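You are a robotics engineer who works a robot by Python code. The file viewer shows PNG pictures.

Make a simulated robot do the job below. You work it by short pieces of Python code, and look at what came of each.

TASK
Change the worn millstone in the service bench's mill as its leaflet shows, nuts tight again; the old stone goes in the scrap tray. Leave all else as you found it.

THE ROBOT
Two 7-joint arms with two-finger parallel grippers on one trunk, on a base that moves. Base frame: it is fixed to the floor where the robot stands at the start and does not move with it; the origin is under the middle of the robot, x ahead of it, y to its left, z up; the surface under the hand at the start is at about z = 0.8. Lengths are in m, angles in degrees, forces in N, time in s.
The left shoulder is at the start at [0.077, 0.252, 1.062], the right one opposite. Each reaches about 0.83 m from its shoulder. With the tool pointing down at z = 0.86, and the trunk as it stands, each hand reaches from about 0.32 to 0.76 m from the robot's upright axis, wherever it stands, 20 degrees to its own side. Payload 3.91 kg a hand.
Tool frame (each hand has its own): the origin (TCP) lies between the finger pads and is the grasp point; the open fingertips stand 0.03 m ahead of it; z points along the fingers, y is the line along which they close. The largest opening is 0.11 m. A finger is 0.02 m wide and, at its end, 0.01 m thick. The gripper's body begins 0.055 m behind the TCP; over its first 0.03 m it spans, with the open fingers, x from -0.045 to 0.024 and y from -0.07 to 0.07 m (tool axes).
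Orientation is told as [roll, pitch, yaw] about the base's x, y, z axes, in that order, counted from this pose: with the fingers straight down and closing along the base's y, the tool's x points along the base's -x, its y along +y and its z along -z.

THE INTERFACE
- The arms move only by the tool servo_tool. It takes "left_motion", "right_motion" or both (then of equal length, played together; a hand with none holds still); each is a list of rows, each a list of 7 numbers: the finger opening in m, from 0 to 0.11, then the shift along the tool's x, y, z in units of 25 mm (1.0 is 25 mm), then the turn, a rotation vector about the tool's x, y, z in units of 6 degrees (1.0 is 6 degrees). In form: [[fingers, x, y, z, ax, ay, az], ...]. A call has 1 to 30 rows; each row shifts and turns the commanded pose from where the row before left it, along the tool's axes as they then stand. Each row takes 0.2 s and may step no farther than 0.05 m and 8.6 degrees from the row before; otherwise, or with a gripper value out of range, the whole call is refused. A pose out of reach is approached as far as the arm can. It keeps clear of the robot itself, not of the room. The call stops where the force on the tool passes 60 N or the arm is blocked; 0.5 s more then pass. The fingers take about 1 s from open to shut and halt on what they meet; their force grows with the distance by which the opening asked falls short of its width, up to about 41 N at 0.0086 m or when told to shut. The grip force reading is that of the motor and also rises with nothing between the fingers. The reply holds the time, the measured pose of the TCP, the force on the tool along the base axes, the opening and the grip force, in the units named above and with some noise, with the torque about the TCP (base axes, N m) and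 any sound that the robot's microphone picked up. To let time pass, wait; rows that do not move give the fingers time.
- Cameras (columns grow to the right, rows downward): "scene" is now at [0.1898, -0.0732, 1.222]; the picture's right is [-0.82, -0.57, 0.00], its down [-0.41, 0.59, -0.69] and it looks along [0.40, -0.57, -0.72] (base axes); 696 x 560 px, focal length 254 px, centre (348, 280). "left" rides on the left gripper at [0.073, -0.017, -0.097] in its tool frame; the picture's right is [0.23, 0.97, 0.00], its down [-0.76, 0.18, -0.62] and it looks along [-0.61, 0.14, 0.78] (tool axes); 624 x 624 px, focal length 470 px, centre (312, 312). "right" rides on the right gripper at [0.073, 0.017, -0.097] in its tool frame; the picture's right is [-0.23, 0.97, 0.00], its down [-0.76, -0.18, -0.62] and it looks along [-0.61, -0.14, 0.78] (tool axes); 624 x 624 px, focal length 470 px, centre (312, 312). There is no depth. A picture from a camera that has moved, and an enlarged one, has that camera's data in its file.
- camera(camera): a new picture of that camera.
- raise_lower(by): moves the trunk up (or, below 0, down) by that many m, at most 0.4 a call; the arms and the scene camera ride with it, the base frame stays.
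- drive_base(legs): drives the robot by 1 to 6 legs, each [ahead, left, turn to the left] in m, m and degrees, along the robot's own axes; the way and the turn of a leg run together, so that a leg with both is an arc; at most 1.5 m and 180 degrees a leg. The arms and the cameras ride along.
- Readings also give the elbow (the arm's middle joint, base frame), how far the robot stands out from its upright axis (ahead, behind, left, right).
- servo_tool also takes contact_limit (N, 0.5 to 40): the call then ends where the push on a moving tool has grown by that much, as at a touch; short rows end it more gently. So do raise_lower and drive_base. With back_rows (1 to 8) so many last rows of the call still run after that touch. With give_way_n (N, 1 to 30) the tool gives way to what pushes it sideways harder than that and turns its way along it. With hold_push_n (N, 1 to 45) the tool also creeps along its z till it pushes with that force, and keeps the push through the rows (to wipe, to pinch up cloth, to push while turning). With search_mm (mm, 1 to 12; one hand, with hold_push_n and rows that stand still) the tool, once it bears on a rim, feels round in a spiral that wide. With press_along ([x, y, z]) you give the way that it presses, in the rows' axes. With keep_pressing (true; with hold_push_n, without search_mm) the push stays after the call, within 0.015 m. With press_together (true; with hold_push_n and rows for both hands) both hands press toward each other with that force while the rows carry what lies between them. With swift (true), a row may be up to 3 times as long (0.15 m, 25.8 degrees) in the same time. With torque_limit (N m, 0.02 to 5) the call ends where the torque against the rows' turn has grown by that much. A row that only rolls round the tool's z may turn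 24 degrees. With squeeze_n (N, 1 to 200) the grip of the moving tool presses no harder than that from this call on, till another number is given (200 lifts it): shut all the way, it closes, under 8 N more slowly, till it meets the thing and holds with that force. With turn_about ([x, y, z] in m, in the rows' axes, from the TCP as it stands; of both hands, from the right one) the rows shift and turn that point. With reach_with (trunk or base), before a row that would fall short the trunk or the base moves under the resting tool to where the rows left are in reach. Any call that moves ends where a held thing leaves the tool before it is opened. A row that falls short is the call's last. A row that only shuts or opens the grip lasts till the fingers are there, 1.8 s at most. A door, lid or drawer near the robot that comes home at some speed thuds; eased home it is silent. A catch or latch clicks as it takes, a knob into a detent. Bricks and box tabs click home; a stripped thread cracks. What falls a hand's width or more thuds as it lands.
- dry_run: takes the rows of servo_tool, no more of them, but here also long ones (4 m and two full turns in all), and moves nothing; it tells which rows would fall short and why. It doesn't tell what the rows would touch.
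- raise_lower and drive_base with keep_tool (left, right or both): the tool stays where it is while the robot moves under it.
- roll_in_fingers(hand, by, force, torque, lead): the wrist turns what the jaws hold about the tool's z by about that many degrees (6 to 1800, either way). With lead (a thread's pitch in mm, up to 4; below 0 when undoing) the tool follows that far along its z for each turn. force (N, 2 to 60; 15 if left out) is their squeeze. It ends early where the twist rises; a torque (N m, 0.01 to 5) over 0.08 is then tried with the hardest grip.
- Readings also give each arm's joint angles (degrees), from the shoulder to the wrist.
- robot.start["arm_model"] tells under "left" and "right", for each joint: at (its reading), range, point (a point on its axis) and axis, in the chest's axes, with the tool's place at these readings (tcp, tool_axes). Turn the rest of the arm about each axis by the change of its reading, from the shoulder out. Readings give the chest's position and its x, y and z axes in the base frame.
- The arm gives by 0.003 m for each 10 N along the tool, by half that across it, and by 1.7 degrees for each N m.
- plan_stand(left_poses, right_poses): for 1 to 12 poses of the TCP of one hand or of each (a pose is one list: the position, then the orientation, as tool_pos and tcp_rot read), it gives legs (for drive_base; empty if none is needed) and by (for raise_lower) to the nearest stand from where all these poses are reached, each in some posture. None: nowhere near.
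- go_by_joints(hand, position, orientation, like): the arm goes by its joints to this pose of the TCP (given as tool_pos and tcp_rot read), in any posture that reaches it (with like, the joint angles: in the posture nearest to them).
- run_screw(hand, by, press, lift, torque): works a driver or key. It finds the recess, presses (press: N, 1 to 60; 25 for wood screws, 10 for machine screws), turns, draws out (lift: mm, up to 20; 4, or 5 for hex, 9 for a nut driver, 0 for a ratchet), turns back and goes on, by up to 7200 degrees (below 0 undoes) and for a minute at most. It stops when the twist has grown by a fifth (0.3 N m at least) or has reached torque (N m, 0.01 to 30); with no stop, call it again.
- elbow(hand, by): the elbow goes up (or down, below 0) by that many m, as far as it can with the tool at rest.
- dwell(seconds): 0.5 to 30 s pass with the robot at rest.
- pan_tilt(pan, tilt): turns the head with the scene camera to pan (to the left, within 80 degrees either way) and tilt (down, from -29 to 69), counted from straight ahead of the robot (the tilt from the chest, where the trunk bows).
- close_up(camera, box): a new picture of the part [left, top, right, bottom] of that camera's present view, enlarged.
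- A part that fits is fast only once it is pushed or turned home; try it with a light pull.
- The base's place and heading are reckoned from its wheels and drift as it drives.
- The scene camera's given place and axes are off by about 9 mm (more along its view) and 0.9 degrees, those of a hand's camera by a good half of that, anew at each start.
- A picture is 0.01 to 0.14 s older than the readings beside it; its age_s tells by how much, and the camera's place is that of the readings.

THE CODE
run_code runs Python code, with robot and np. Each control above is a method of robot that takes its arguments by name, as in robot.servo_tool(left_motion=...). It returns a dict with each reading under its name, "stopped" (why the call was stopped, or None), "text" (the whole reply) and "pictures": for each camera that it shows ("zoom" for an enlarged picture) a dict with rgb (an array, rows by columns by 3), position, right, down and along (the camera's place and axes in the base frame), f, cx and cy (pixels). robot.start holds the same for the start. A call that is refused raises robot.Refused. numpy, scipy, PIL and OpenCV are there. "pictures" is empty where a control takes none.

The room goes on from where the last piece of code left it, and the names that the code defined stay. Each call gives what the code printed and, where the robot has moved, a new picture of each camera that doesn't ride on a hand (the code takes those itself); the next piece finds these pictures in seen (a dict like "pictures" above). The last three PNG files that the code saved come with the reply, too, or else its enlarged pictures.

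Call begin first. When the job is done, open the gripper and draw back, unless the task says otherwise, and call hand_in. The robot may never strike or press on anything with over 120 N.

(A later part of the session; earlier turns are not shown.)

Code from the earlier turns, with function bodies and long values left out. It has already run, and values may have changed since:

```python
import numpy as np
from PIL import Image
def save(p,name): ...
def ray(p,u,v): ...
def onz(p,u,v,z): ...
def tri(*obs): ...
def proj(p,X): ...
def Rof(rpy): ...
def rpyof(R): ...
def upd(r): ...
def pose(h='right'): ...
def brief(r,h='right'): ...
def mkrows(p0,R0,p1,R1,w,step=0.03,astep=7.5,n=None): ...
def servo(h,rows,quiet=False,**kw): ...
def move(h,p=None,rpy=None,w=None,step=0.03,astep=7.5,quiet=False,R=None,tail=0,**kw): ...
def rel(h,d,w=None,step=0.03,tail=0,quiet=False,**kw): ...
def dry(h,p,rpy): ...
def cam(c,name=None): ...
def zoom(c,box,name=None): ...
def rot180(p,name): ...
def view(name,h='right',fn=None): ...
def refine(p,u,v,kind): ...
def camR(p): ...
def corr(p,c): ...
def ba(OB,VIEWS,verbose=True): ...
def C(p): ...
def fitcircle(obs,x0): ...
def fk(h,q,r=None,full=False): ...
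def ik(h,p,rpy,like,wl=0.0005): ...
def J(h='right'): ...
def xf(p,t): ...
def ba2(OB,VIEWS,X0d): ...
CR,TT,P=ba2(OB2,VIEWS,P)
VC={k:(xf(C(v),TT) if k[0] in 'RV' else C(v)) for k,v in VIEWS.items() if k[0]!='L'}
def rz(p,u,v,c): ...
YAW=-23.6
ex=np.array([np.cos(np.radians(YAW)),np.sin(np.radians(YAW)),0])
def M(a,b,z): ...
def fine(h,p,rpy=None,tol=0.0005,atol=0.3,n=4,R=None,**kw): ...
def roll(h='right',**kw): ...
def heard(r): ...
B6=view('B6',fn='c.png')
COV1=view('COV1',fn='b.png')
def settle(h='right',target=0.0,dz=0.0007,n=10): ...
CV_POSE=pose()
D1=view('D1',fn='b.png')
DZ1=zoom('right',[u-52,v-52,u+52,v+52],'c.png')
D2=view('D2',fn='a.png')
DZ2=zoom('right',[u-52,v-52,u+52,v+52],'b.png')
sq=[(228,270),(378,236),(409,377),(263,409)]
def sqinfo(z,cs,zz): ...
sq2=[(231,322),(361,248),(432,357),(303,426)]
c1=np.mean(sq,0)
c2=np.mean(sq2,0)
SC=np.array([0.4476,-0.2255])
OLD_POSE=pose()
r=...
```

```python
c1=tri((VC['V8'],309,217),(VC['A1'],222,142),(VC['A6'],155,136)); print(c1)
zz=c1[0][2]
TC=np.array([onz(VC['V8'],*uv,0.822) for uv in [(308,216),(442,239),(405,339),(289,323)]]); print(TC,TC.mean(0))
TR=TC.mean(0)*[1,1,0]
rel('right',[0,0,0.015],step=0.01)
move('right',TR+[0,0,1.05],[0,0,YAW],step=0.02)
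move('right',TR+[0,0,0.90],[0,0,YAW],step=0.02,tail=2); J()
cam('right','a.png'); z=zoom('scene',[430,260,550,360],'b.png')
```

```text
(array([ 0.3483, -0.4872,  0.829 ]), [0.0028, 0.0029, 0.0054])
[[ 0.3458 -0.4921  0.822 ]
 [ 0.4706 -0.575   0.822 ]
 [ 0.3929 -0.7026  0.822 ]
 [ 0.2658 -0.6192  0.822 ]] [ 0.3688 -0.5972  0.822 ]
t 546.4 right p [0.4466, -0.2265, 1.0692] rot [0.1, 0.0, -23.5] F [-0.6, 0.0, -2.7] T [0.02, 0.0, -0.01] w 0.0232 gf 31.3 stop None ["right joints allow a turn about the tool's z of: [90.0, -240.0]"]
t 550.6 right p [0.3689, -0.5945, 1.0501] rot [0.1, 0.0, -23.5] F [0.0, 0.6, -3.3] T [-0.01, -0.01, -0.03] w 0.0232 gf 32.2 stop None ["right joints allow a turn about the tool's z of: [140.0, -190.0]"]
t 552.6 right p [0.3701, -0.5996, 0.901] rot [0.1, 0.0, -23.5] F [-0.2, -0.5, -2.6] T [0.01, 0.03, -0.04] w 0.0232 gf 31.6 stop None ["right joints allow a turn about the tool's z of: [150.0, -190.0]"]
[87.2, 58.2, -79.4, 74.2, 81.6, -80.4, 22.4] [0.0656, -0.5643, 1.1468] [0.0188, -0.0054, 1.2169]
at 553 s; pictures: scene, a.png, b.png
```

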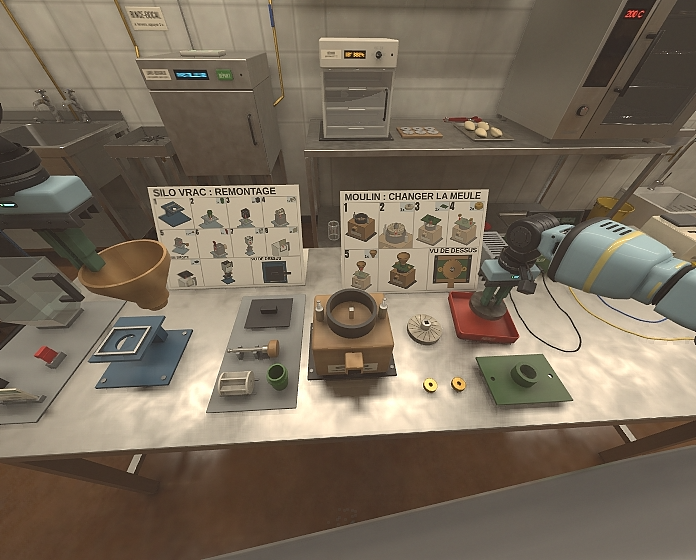

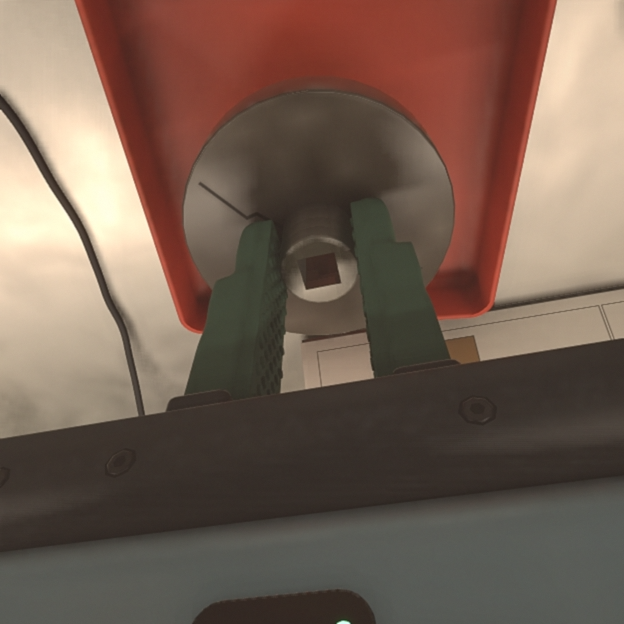

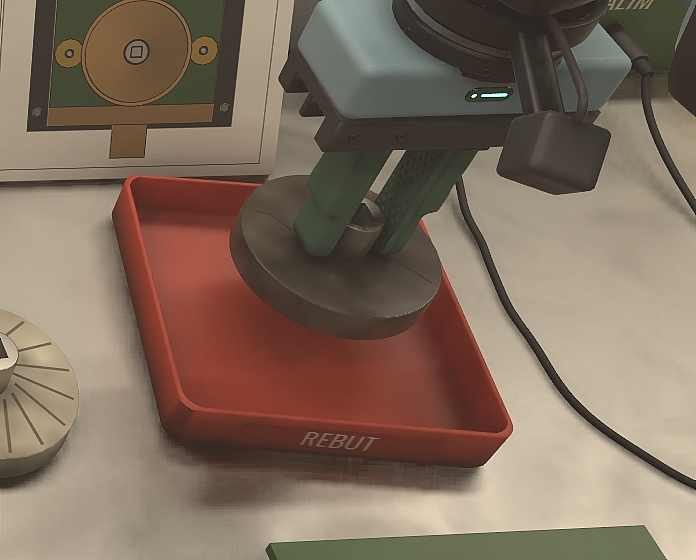

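```python
rel('right',[0,0,-0.03],step=0.006,contact_limit=4)
rel('right',[0,0,-0.03],step=0.0015,contact_limit=3)
settle(target=-0.6)
OLD_TRAY=pose()
servo('right',[[0.027,0,0,0,0,0,0]]*2+[[0.04,0,0,0,0,0,0]]*2)
rel('right',[0,0,0.06],step=0.01); cam('right','a.png')
rel('right',[0,0,0.06])
st=P['st']
move('right',[st[0]-0.01,st[1],0.93],[0,0,YAW],w=0.06,tail=1); J()
E1=view('E1',fn='b.png'); u,v=proj(C(E1),st); EZ1=zoom('right',[u-52,v-52,u+52,v+52],'c.png')
```

```text
t 554.2 right p [0.3684, -0.5995, 0.8702] rot [0.1, 0.0, -23.5] F [0.1, 0.4, -3.4] T [0.0, 0.01, 0.0] w 0.0232 gf 31.7 stop None ["right joints allow a turn about the tool's z of: [150.0, -190.0]"]
t 557.2 right p [0.3684, -0.599, 0.8554] rot [0.1, 0.0, -23.5] F [0.4, 0.5, -2.9] T [0.02, -0.03, 0.03] w 0.0232 gf 31.7 stop stopped in row 12 (right hand): the force on the tool changed by as much as was asked; the commanded pose now lies on the row's line, as far along as the tool got ["right joints allow a turn about the tool's z of: [150.0, -190.0]", "stopped in row 12 (right hand): the force on the tool changed by as much as was asked; the commanded pose now lies on the row's line, as far along as the tool got"]
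  z [0.3691, -0.5991, 0.8559] F [1.4, -0.4, -0.2] T [-0.04, -0.01, 0.0] []
t 559.4 right p [0.3682, -0.5979, 0.8553] rot [-0.3, 0.2, -23.6] F [0.0, -0.2, -0.7] T [0.0, 0.01, -0.04] w 0.0406 gf 0.0 stop None ["right joints allow a turn about the tool's z of: [150.0, -190.0]"]
t 561.2 right p [0.3686, -0.5992, 0.9165] rot [-0.3, 0.2, -23.6] F [1.1, 1.0, -0.8] T [0.01, 0.01, 0.01] w 0.0406 gf 0.1 stop None ["right joints allow a turn about the tool's z of: [150.0, -190.0]"]
t 562.1 right p [0.3691, -0.5982, 0.9761] rot [-0.2, 0.1, -23.5] F [-0.2, -0.3, 0.8] T [-0.03, -0.01, 0.02] w 0.0406 gf 0.0 stop None ["right joints allow a turn about the tool's z of: [150.0, -190.0]"]
t 563.8 right p [0.3979, -0.4279, 0.9285] rot [0.0, 0.0, -23.5] F [-0.1, -0.2, -0.1] T [0.0, 0.03, 0.04] w 0.0605 gf 0.1 stop None ["right joints allow a turn about the tool's z of: [120.0, -220.0]"]
[88.8, 49.9, -78.9, 95.1, 77.5, -87.5, 51.0] [0.1118, -0.5416, 1.1395] [0.0188, -0.0056, 1.2163]
at 564 s; pictures: scene, a.png, b.png, c.png
```

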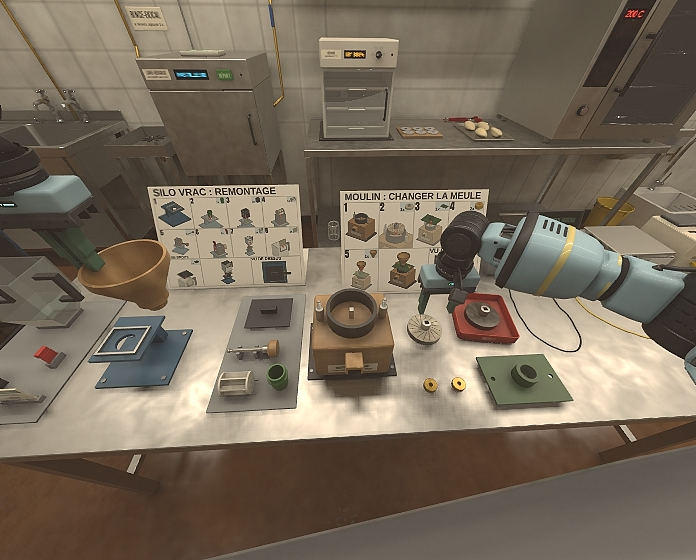

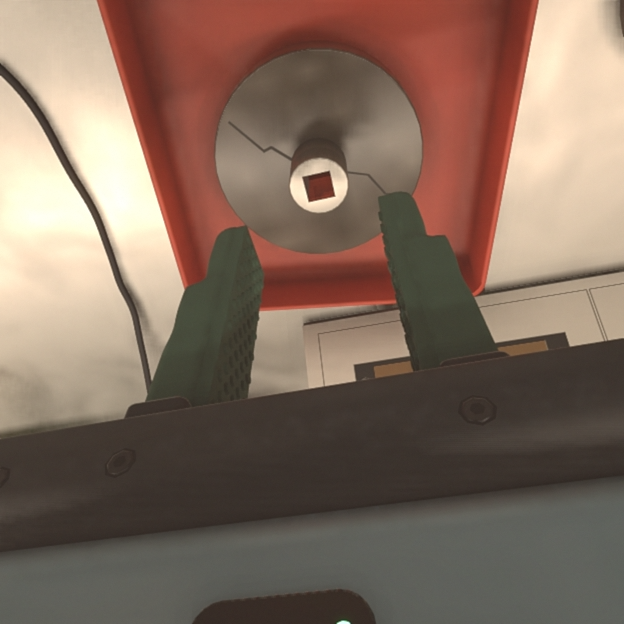

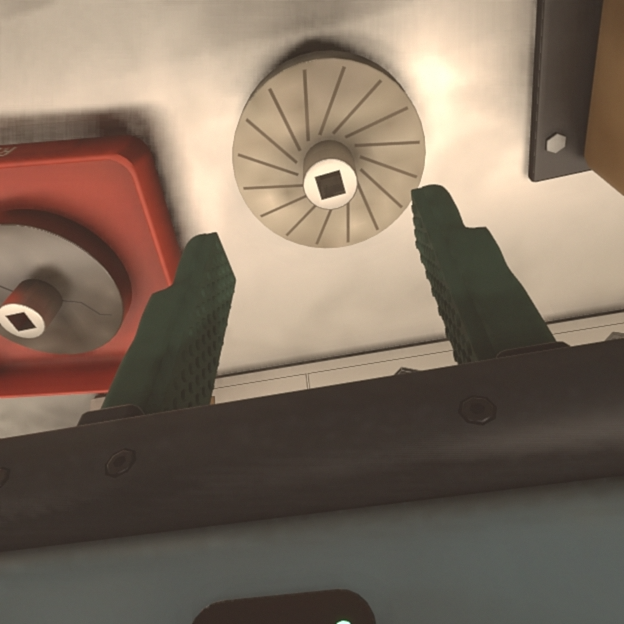

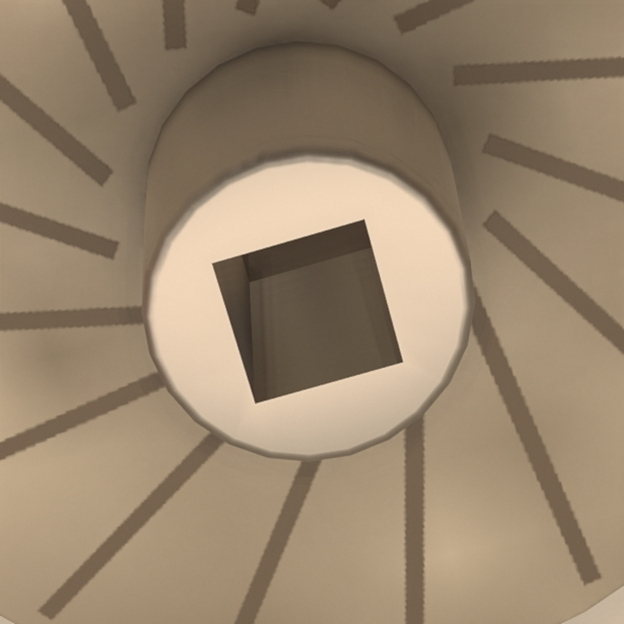

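```python
NS,NA=sqinfo(EZ1,[(213,263),(364,219),(403,362),(256,403)],0.8392)
move('right',[st[0]-0.02,st[1],1.05],[0,0,YAW])
move('right',M(-0.005,0,1.05),[0,0,YAW],tail=1)
D3=view('D3',fn='a.png'); u,v=proj(C(D3),M(0,0,0.955)); DZ3=zoom('right',[u-52,v-52,u+52,v+52],'b.png')
z=zoom('scene',[300,255,410,345],'c.png')
```

```text
centre [ 0.4062 -0.4283  0.8392] sides [0.0111 0.0112 0.0111 0.0112] ang rel [3.6212 3.5772 3.4823 3.4156] 3.52408046013095
t 565.7 right p [0.3858, -0.4283, 1.0513] rot [0.0, 0.1, -23.5] F [-0.2, 0.2, -0.8] T [-0.04, -0.02, -0.04] w 0.0605 gf 0.0 stop None ["right joints allow a turn about the tool's z of: [120.0, -220.0]"]
t 567.9 right p [0.4441, -0.2251, 1.0474] rot [-0.1, 0.0, -24.1] F [0.9, -0.5, 0.2] T [-0.02, 0.0, 0.0] w 0.0605 gf 0.1 stop None ["right joints allow a turn about the tool's z of: [100.0, -240.0]"]
at 568 s; pictures: scene, a.png, b.png, c.png
```

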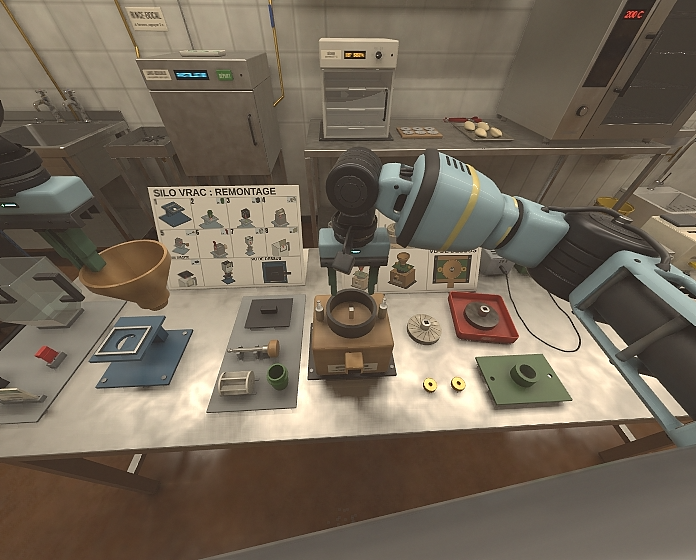

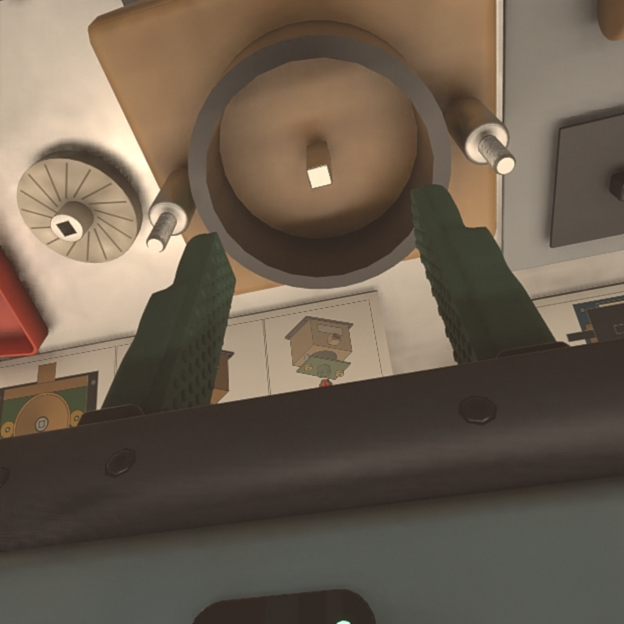

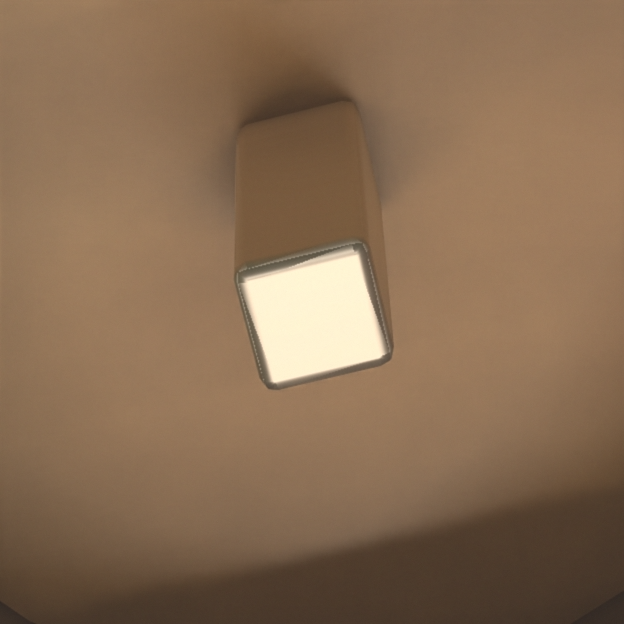

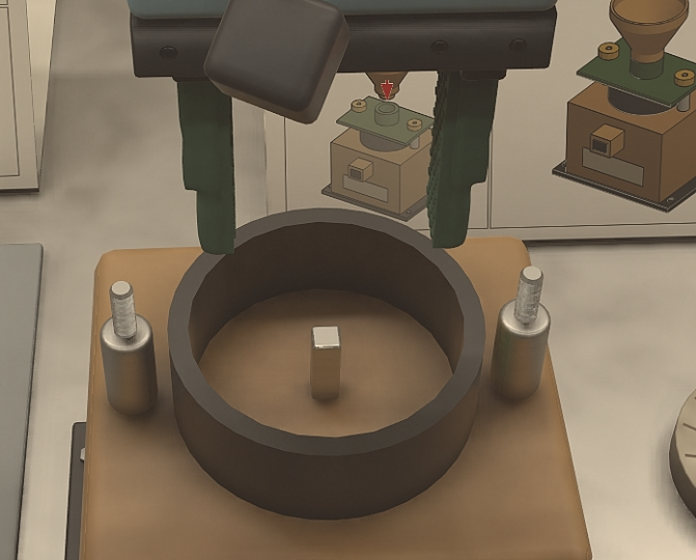

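```python
sqinfo(DZ3,[(234,268),(367,238),(395,361),(265,392)],0.957)
move('right',[NS[0]-0.02,NS[1],1.05],[0,0,YAW],w=0.04)
move('right',[NS[0],NS[1],0.89],[0,0,YAW+NA],w=0.04,step=0.02,tail=2)
move('right',[NS[0],NS[1],0.853],[0,0,YAW+NA],w=0.04,step=0.004,contact_limit=5,tail=2)
p=cam('right','a.png'); NZ0=zoom('right',[268,216,372,320],'b.png')
```

```text
centre [ 0.4475 -0.2256  0.957 ] sides [0.0096 0.0094 0.0097 0.0096] ang rel [-0.6887  0.0236  0.4311 -0.4786] -0.17813550103186948
t 570.5 right p [0.3857, -0.4282, 1.0521] rot [0.0, 0.1, -23.6] F [0.1, -0.8, -1.2] T [0.01, 0.0, 0.02] w 0.04 gf 0.2 stop None ["right joints allow a turn about the tool's z of: [120.0, -220.0]"]
t 572.7 right p [0.4072, -0.4287, 0.8895] rot [-0.2, -0.1, -20.2] F [-0.2, -0.1, 0.0] T [0.01, 0.0, 0.01] w 0.04 gf 0.1 stop None ["right joints allow a turn about the tool's z of: [130.0, -220.0]"]
t 575.3 right p [0.4078, -0.4277, 0.8524] rot [-0.2, -0.1, -19.9] F [0.0, -0.1, -1.2] T [-0.02, 0.0, 0.02] w 0.04 gf 0.0 stop None ["right joints allow a turn about the tool's z of: [130.0, -220.0]"]
at 575 s; pictures: scene, a.png, b.png
```

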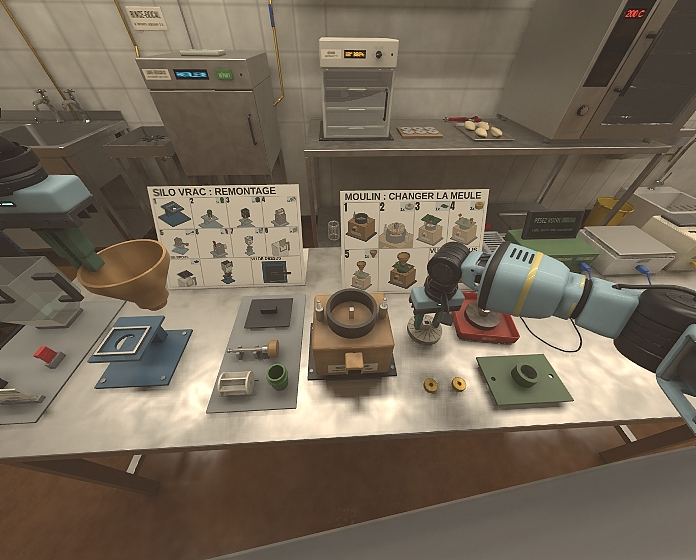

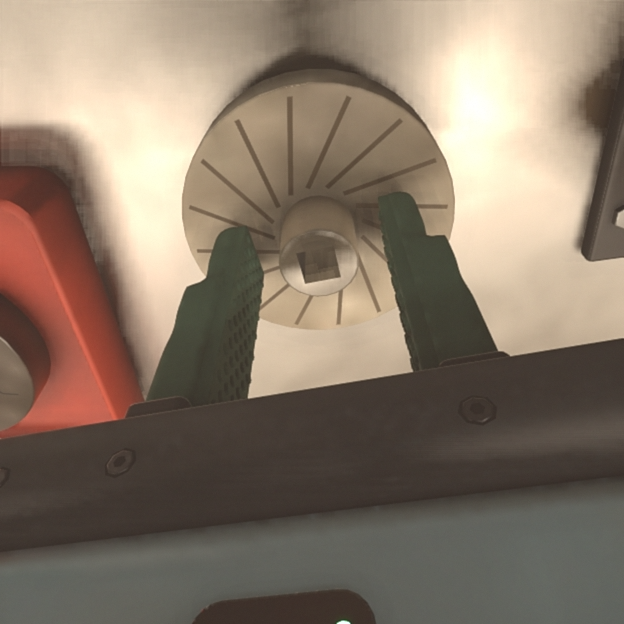

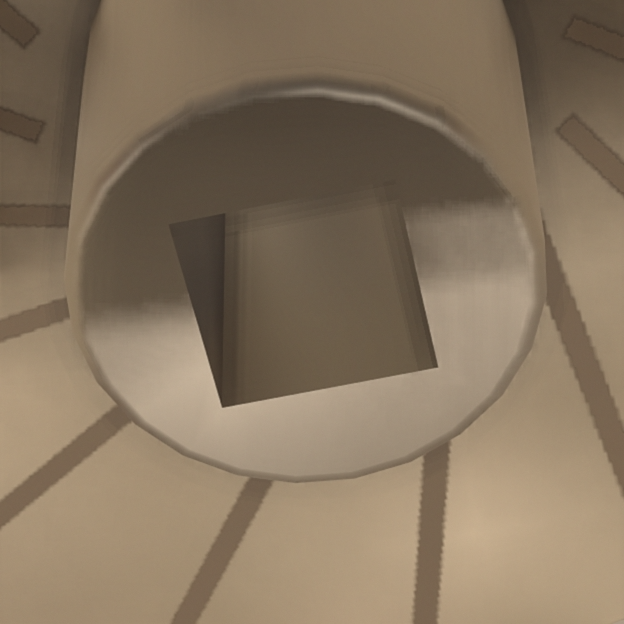

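```python
rel('right',-0.0018*ex,tail=3)
servo('right',[[0.0,0,0,0,0,0,0]]*4,squeeze_n=15)
servo('right',[[0.0,0,0,0,0,0,0]]*4,squeeze_n=35)
NEW_GRIP=pose()
rel('right',[0,0,0.03],step=0.005,tail=2)
upd(robot.dwell(seconds=0.5))
p=cam('right','a.png'); NZ1=zoom('right',[268,216,372,320],'b.png')
```

```text
t 576.2 right p [0.4055, -0.4276, 0.8524] rot [-0.2, -0.1, -20.0] F [0.4, 0.6, 0.5] T [0.0, -0.06, 0.01] w 0.04 gf 0.0 stop None ["right joints allow a turn about the tool's z of: [130.0, -220.0]"]
t 578.4 right p [0.4056, -0.4276, 0.8524] rot [-0.2, -0.1, -20.0] F [0.6, -0.1, -0.3] T [0.02, -0.01, -0.03] w 0.0235 gf 12.1 stop None ["right joints allow a turn about the tool's z of: [130.0, -220.0]"]
t 579.3 right p [0.4056, -0.4276, 0.8524] rot [-0.2, -0.1, -20.0] F [-0.7, 1.3, -0.7] T [-0.04, -0.05, 0.03] w 0.0233 gf 31.7 stop None ["right joints allow a turn about the tool's z of: [130.0, -220.0]"]
t 581.2 right p [0.4058, -0.4271, 0.8832] rot [-0.2, 0.0, -20.0] F [0.1, 0.9, -2.9] T [0.0, -0.01, -0.02] w 0.0233 gf 31.8 stop None ["right joints allow a turn about the tool's z of: [130.0, -220.0]"]
at 582 s; pictures: scene, a.png, b.png
```

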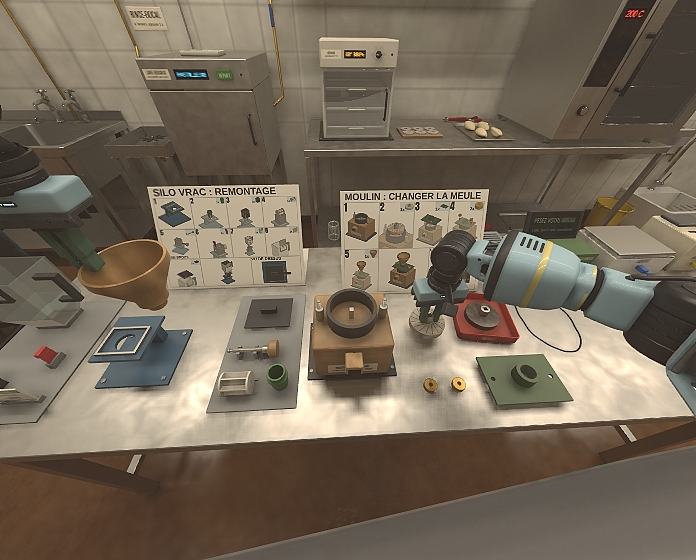

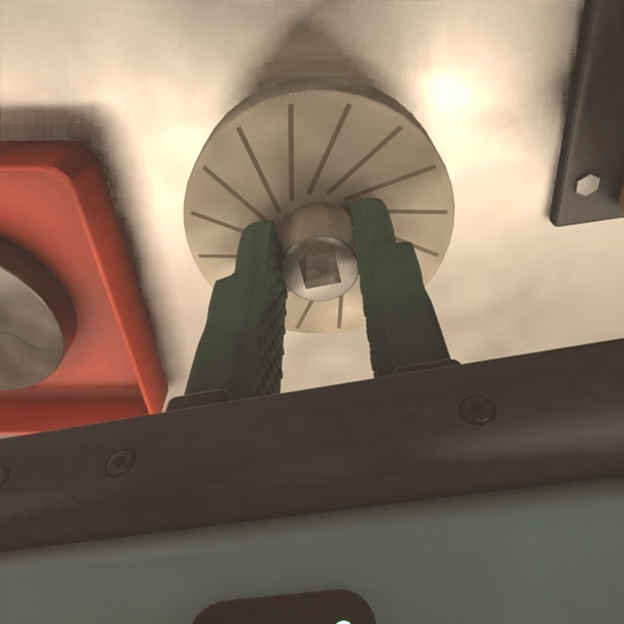

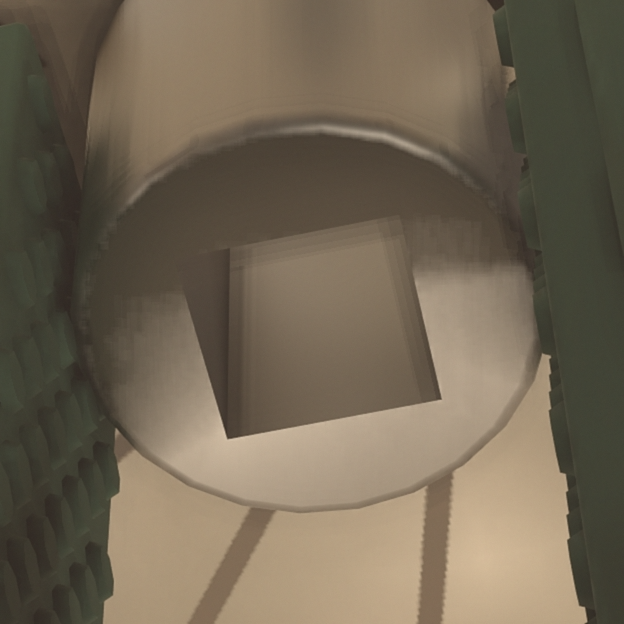

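```python
move('right',[NS[0]-0.01,NS[1]-0.005,1.075],[0,0,YAW],step=0.02)
TG=np.array([0.4478,-0.2257])
move('right',[*TG,1.075],[0,0,-23.4],step=0.02,tail=1)
move('right',[*TG,1.035],[0,0,-23.4],step=0.005,tail=2,contact_limit=4)
move('right',[*TG,1.022],[0,0,-23.4],step=0.002,tail=3,contact_limit=4)
F1=view('F1',fn='a.png'); print(pose()[0]); z=zoom('scene',[300,245,410,345],'c.png')
```

```text
t 584.1 right p [0.3951, -0.4333, 1.0747] rot [0.0, -0.2, -23.4] F [-0.3, -1.1, -2.9] T [0.0, 0.01, -0.01] w 0.0233 gf 32.4 stop None ["right joints allow a turn about the tool's z of: [120.0, -220.0]"]
t 586.9 right p [0.4476, -0.2263, 1.0747] rot [0.1, -0.1, -23.5] F [0.1, -0.3, -3.2] T [0.02, 0.01, -0.02] w 0.0233 gf 31.7 stop None ["right joints allow a turn about the tool's z of: [90.0, -240.0]"]
t 589.0 right p [0.449, -0.2256, 1.0365] rot [0.2, 0.3, -23.4] F [0.2, -0.3, -2.5] T [0.0, 0.01, -0.05] w 0.0233 gf 31.6 stop None ["right joints allow a turn about the tool's z of: [100.0, -240.0]"]
t 591.4 right p [0.4489, -0.2251, 1.022] rot [0.1, -0.1, -23.4] F [-0.4, -0.5, -3.2] T [-0.02, 0.01, 0.02] w 0.0233 gf 31.8 stop None ["right joints allow a turn about the tool's z of: [100.0, -240.0]"]
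[ 0.4488 -0.225   1.0221]
at 592 s; pictures: scene, a.png, c.png
```

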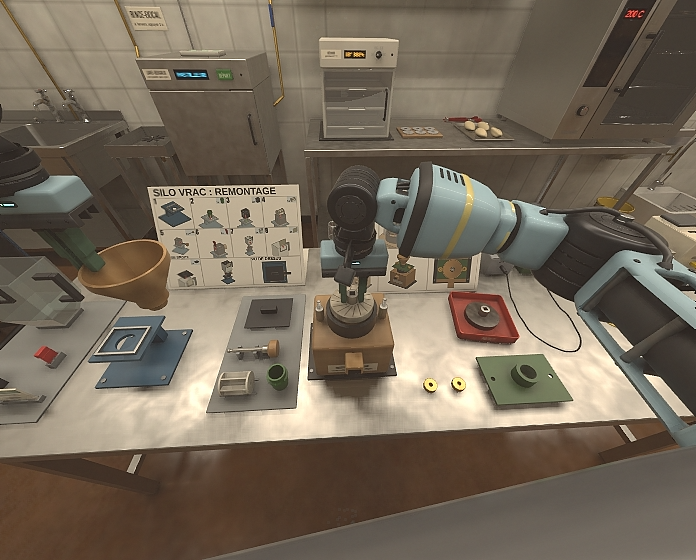

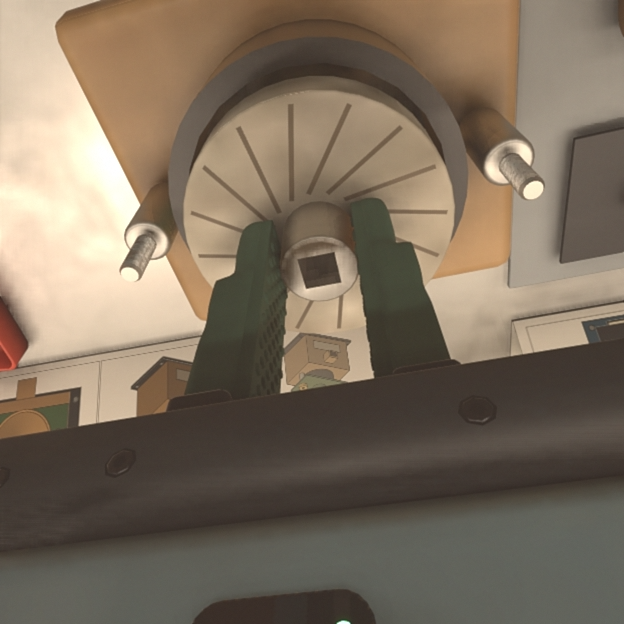

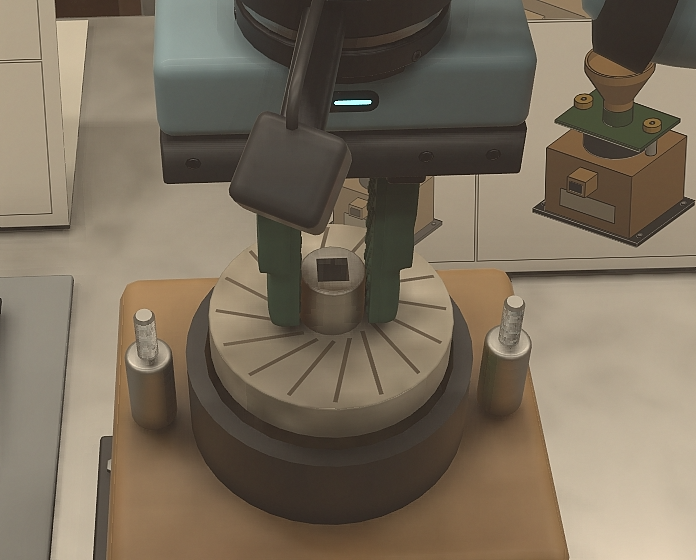

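```python
r=move('right',[*TG,1.013],[0,0,-23.4],step=0.0015,tail=3,contact_limit=4)
if not r['stopped']:
    e=TG-pose()[0][:2]; print('err',e)
    r=rel('right',[0.5*e[0],0.5*e[1],-0.012],step=0.001,tail=3,contact_limit=4)
cam('right','a.png')
```

```text
t 594.1 right p [0.4467, -0.2269, 1.0119] rot [0.2, -0.1, -23.4] F [0.2, -0.3, -2.2] T [0.01, 0.05, -0.02] w 0.0233 gf 31.7 stop None ["right joints allow a turn about the tool's z of: [100.0, -240.0]"]
err [0.0011 0.0012]
t 597.5 right p [0.4467, -0.2257, 1.0013] rot [0.1, -0.1, -23.4] F [-0.5, 0.3, -2.8] T [-0.02, 0.03, 0.02] w 0.0233 gf 31.8 stop None ["right joints allow a turn about the tool's z of: [100.0, -240.0]"]
at 598 s; pictures: scene, a.png
```

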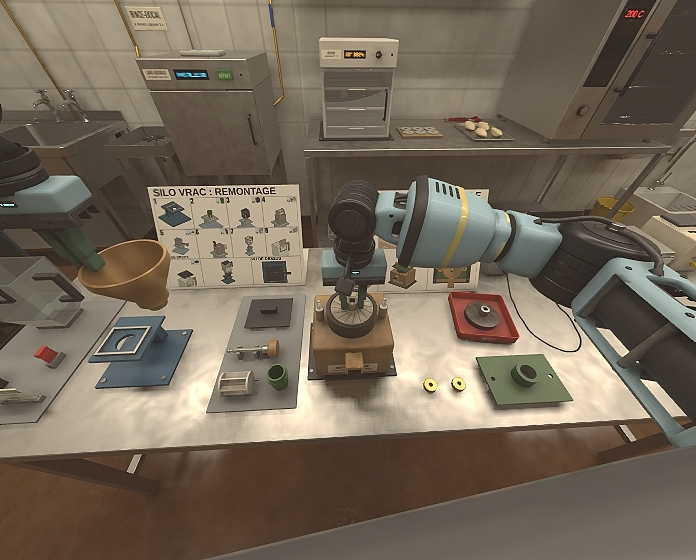

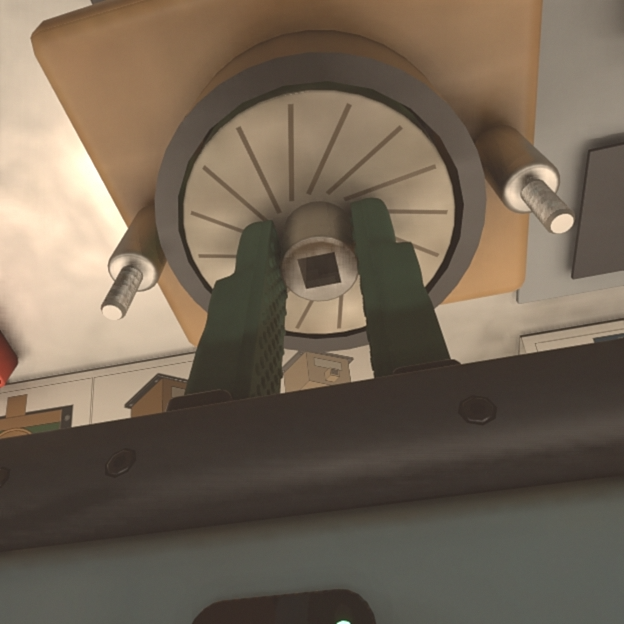

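```python
r=rel('right',[0.0005,0.0,-0.024],step=0.0015,contact_limit=6)
settle(target=6,dz=0.0008,n=8)
NEW0=view('NEW0',fn='a.png'); zoom('right',[268,216,372,320],'b.png'); print(pose()[0],OLD_POSE[0])
```

```text
t 601.4 right p [0.4454, -0.2247, 0.9828] rot [-0.1, -0.3, -23.3] F [-0.2, 0.6, -2.6] T [-0.01, 0.02, -0.01] w 0.0233 gf 31.7 stop stopped in row 17 (right hand): the force on the tool changed by as much as was asked; the commanded pose now lies on the row's line, as far along as the tool got ["right joints allow a turn about the tool's z of: [100.0, -240.0]", "stopped in row 17 (right hand): the force on the tool changed by as much as was asked; the commanded pose now lies on the row's line, as far along as the tool got"]
  z [0.4455, -0.2247, 0.9828] F [-0.7, 0.3, -0.3] T [-0.01, -0.09, 0.02] []
  z [0.4455, -0.2246, 0.9828] F [0.5, -0.6, 2.5] T [0.02, 0.1, -0.04] []
  z [0.4455, -0.2246, 0.9828] F [-0.5, -1.6, 4.5] T [0.08, 0.11, -0.04] []
  z [0.4456, -0.2246, 0.9828] F [-0.5, -0.4, 4.6] T [-0.12, -0.03, -0.07] []
  z [0.4456, -0.2246, 0.9828] F [-1.8, -1.1, 6.0] T [-0.01, 0.09, 0.01] []
  z [0.4456, -0.2246, 0.9828] F [0.3, -1.2, 9.3] T [-0.04, 0.09, -0.07] []
[ 0.4456 -0.2246  0.9828] [ 0.4476 -0.2254  0.9823]
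at 608 s; pictures: scene, a.png, b.png
```

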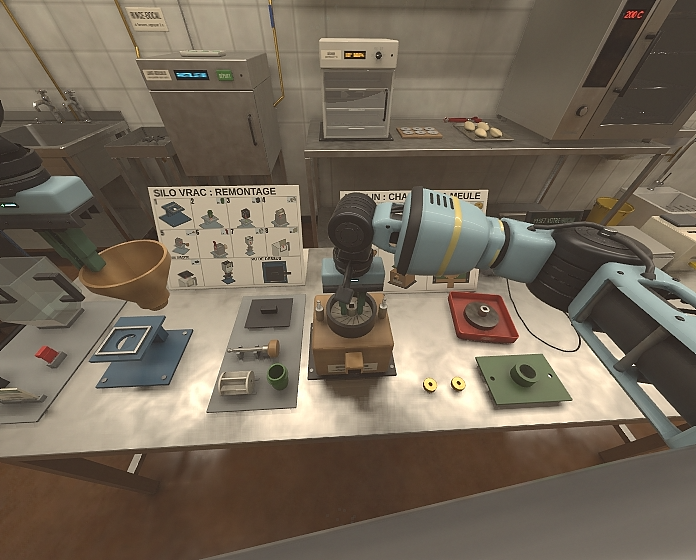

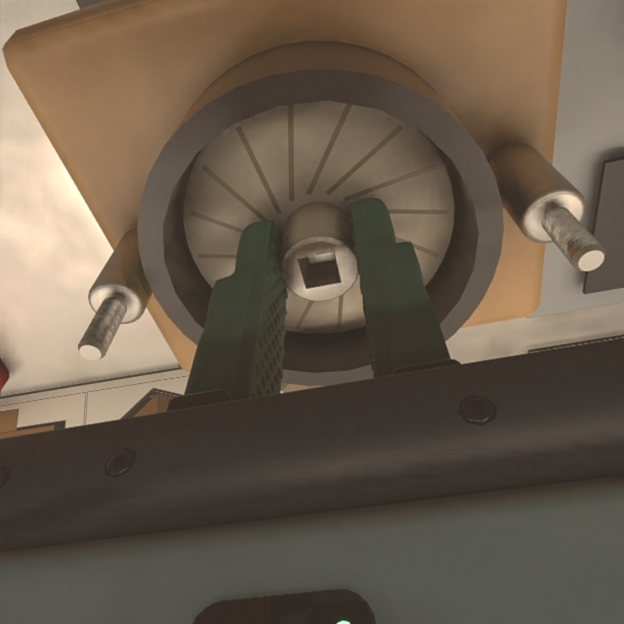

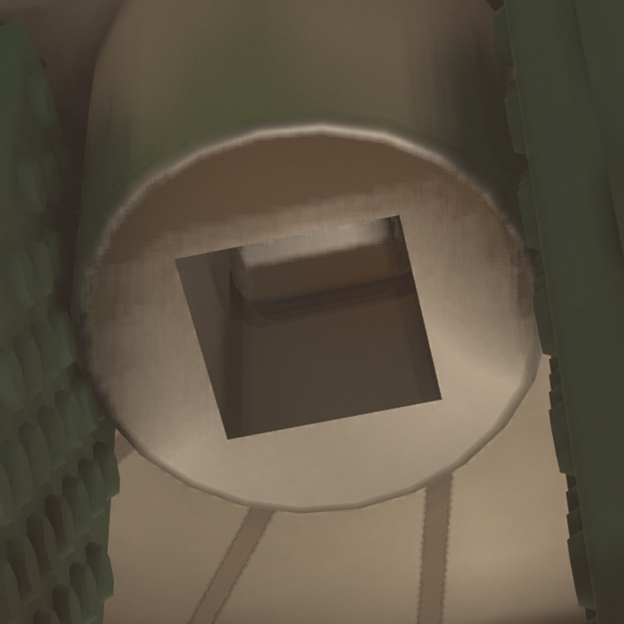

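```python
rel('right',[0,0,0.0035],step=0.001,tail=3)
servo('right',[[0.027,0,0,0,0,0,0]]*2+[[0.04,0,0,0,0,0,0]]*2)
rel('right',[0,0,0.05],step=0.008)
move('right',M(-0.01,0.0,1.06),[0,0,YAW],w=0.07,tail=1)
D4=view('D4',fn='a.png'); u,v=proj(C(D4),M(0,0,0.965)); DZ4=zoom('right',[u-52,v-52,u+52,v+52],'b.png')
move('right',M(-0.08,-0.3,1.05),[0,0,YAW],w=0.066); J()
z=zoom('scene',[300,255,410,345],'c.png')
```

```text
t 609.9 right p [0.4456, -0.2246, 0.9828] rot [-0.1, -0.3, -23.3] F [0.4, -0.1, -1.6] T [0.07, 0.03, -0.01] w 0.0233 gf 31.7 stop None ["right joints allow a turn about the tool's z of: [100.0, -240.0]"]
t 611.1 right p [0.4453, -0.226, 0.9828] rot [-0.1, -0.3, -23.3] F [0.2, -0.5, -0.2] T [0.01, -0.02, 0.0] w 0.0402 gf 0.1 stop None ["right joints allow a turn about the tool's z of: [100.0, -240.0]"]
t 612.9 right p [0.4455, -0.2254, 1.0314] rot [-0.1, -0.3, -23.3] F [-0.5, 0.3, -0.3] T [0.04, -0.02, 0.02] w 0.0402 gf 0.1 stop None ["right joints allow a turn about the tool's z of: [100.0, -240.0]"]
t 613.7 right p [0.4414, -0.2223, 1.0603] rot [0.0, 0.3, -23.9] F [0.5, -0.4, -0.1] T [-0.06, 0.0, 0.01] w 0.0704 gf 0.1 stop None ["right joints allow a turn about the tool's z of: [90.0, -240.0]"]
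t 616.9 right p [0.2523, -0.4695, 1.05] rot [0.2, 0.0, -23.4] F [0.5, 0.8, 1.0] T [-0.03, -0.02, -0.02] w 0.0662 gf 0.1 stop None ["right joints allow a turn about the tool's z of: [120.0, -220.0]"]
[97.7, 77.2, -73.4, 122.2, 91.8, -96.7, 51.3] [-0.0314, -0.5835, 1.2053] [0.0188, -0.0054, 1.2174]
at 617 s; pictures: scene, a.png, b.png, c.png
```

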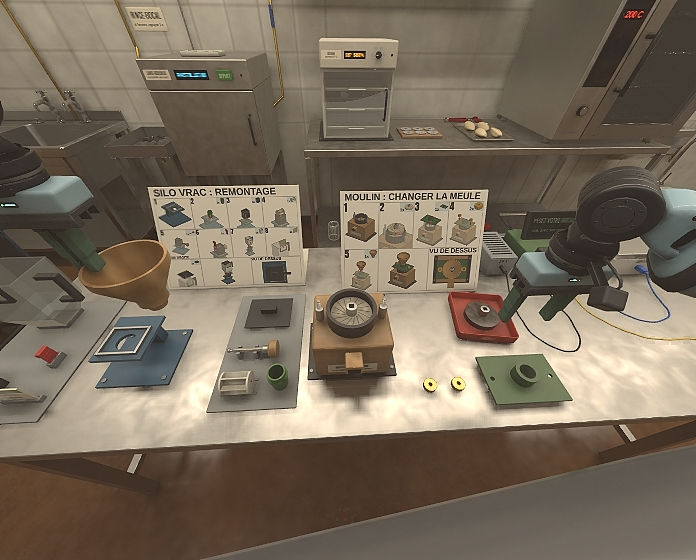

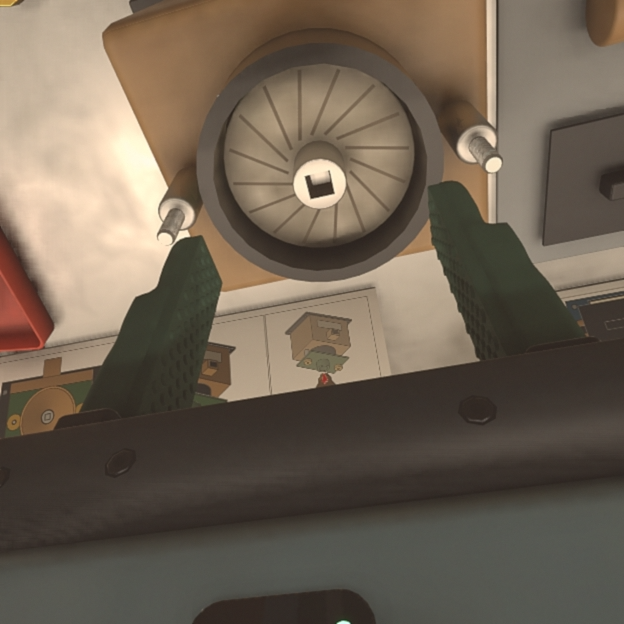

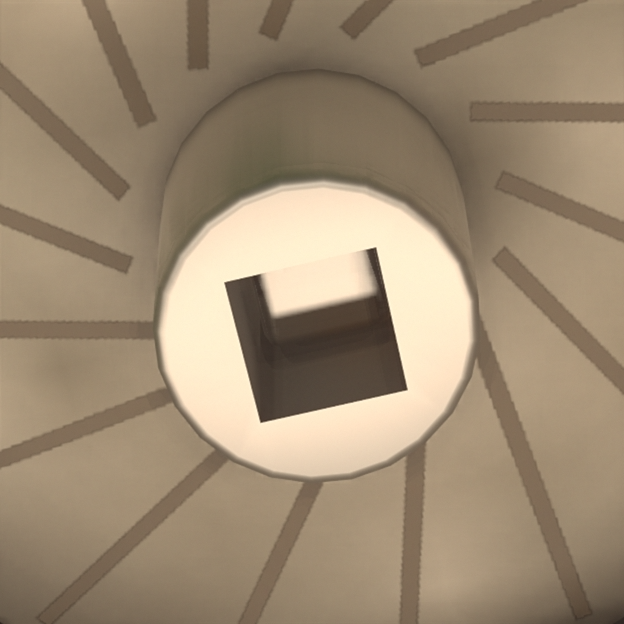

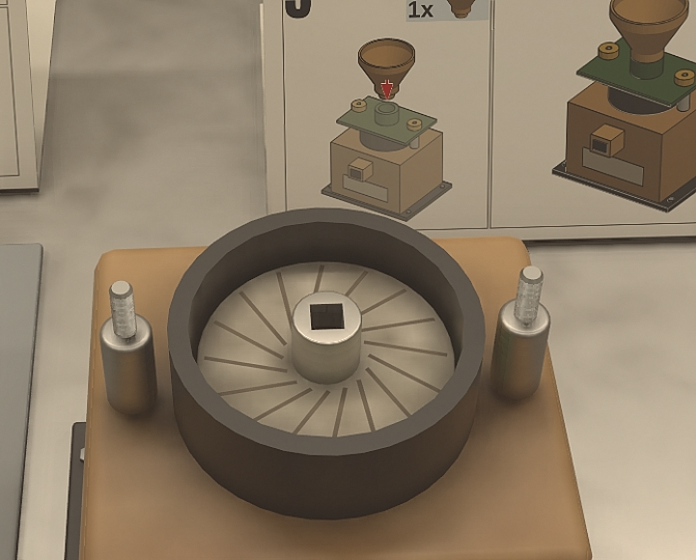

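```python
cp=CV_POSE[0]; print(cp,rpyof(CV_POSE[1]))
move('right',[cp[0],cp[1],0.91],[0,0,-23.7],w=0.066,step=0.025,tail=2); J()
move('right',[cp[0],cp[1],0.8562],[0,0,-23.7],w=0.066,step=0.005,tail=3,contact_limit=5); J()
p=cam('right','a.png')
```

```text
[ 0.1973 -0.536   0.8561] [  0.1  -0.1 -23.7]
t 618.8 right p [0.1987, -0.537, 0.9084] rot [-0.4, 0.3, -23.8] F [-0.2, 0.0, 0.5] T [0.02, 0.02, 0.04] w 0.0662 gf 0.0 stop None ["right joints allow a turn about the tool's z of: [130.0, -210.0]"]
[80.3, 87.1, -82.4, 117.2, 79.2, -73.5, 38.6] [-0.0904, -0.5807, 1.1948] [0.019, -0.0052, 1.2174]
t 621.7 right p [0.197, -0.536, 0.8557] rot [0.1, -0.2, -23.8] F [-0.3, -0.2, 0.7] T [-0.01, -0.01, -0.01] w 0.0662 gf 0.0 stop None ["right joints allow a turn about the tool's z of: [130.0, -210.0]"]
[74.9, 84.1, -85.3, 113.5, 74.8, -65.6, 39.4] [-0.0822, -0.5823, 1.1785] [0.0189, -0.0054, 1.2174]
at 622 s; pictures: scene, a.png
```

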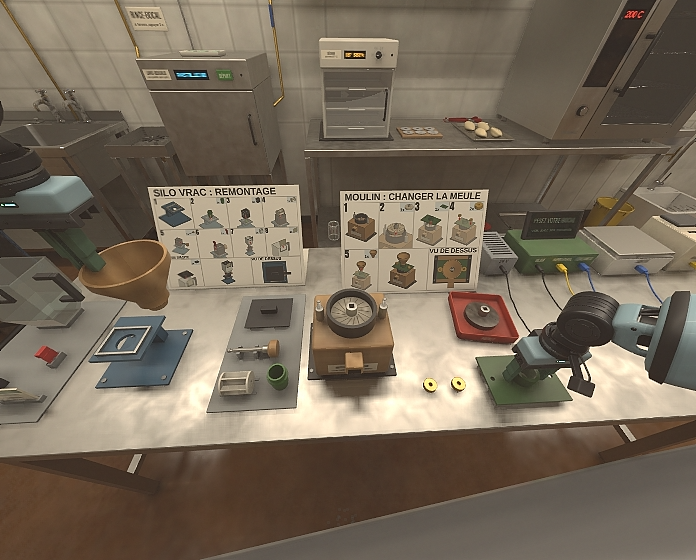

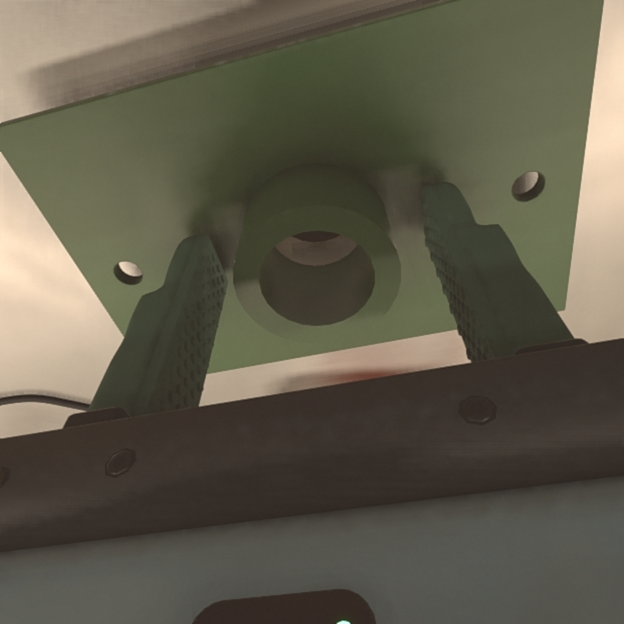

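```python
servo('right',[[0.0,0,0,0,0,0,0]]*4,squeeze_n=15)
servo('right',[[0.0,0,0,0,0,0,0]]*4,squeeze_n=35)
rel('right',[0,0,0.03],step=0.005)
move('right',M(-0.085,-0.33,1.0),[0,0,-23.7],step=0.02); J()
move('right',M(-0.06,-0.22,1.085),[0,0,-23.7],step=0.02); J()
CG=np.array([0.4478,-0.2262])
move('right',[*CG,1.085],[0,0,-23.7],step=0.02,tail=1)
move('right',[*CG,1.043],[0,0,-23.7],step=0.004,tail=3,contact_limit=4)
COV2=view('COV2',fn='a.png'); print(pose()[0])
Image.fromarray(((np.asarray(COV2['rgb']).astype(float)+np.asarray(COV1['rgb']))/2).astype(np.uint8)).save('b.png')
z=zoom('scene',[300,245,410,345],'c.png')
```

```text
t 624.1 right p [0.1976, -0.5354, 0.8561] rot [-0.1, -0.3, -23.4] F [-0.7, -2.0, -0.5] T [0.12, -0.06, 0.0] w 0.0479 gf 12.4 stop None ["right joints allow a turn about the tool's z of: [130.0, -210.0]"]
t 625.0 right p [0.1975, -0.5355, 0.8561] rot [0.0, -0.3, -23.4] F [0.3, 0.2, -0.9] T [-0.21, 0.11, 0.0] w 0.0478 gf 31.9 stop None ["right joints allow a turn about the tool's z of: [130.0, -210.0]"]
t 626.7 right p [0.1978, -0.5343, 0.8873] rot [0.5, -0.4, -23.3] F [-0.2, -0.1, -6.1] T [-0.02, -0.01, -0.01] w 0.0478 gf 31.9 stop None ["right joints allow a turn about the tool's z of: [130.0, -210.0]"]
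t 628.6 right p [0.2388, -0.4955, 0.9993] rot [-0.1, 0.0, -23.8] F [1.0, -0.2, -5.3] T [0.0, 0.0, -0.01] w 0.0478 gf 32.6 stop None ["right joints allow a turn about the tool's z of: [120.0, -210.0]"]
[91.8, 81.5, -76.9, 121.3, 86.5, -89.0, 46.7] [-0.055, -0.5849, 1.1965] [0.0189, -0.0056, 1.218]
t 630.7 right p [0.304, -0.4035, 1.0861] rot [-0.1, 0.0, -23.8] F [0.0, -0.3, -6.0] T [-0.01, -0.01, -0.02] w 0.0478 gf 32.5 stop None ["right joints allow a turn about the tool's z of: [100.0, -230.0]"]
[102.3, 62.0, -72.5, 118.7, 94.1, -102.6, 63.9] [0.0556, -0.5738, 1.2054] [0.0178, -0.0055, 1.2198]
t 633.7 right p [0.4499, -0.2259, 1.0835] rot [-0.1, -0.1, -24.0] F [-0.6, -0.2, -4.5] T [0.01, 0.04, 0.01] w 0.0478 gf 32.3 stop None ["right joints allow a turn about the tool's z of: [90.0, -240.0]"]
t 636.7 right p [0.4455, -0.2276, 1.0424] rot [-0.2, -0.1, -23.4] F [-0.2, -1.1, -5.0] T [0.02, 0.01, 0.02] w 0.0478 gf 32.1 stop None ["right joints allow a turn about the tool's z of: [100.0, -240.0]"]
[ 0.4455 -0.2276  1.0425]
at 637 s; pictures: scene, a.png, b.png, c.png
```

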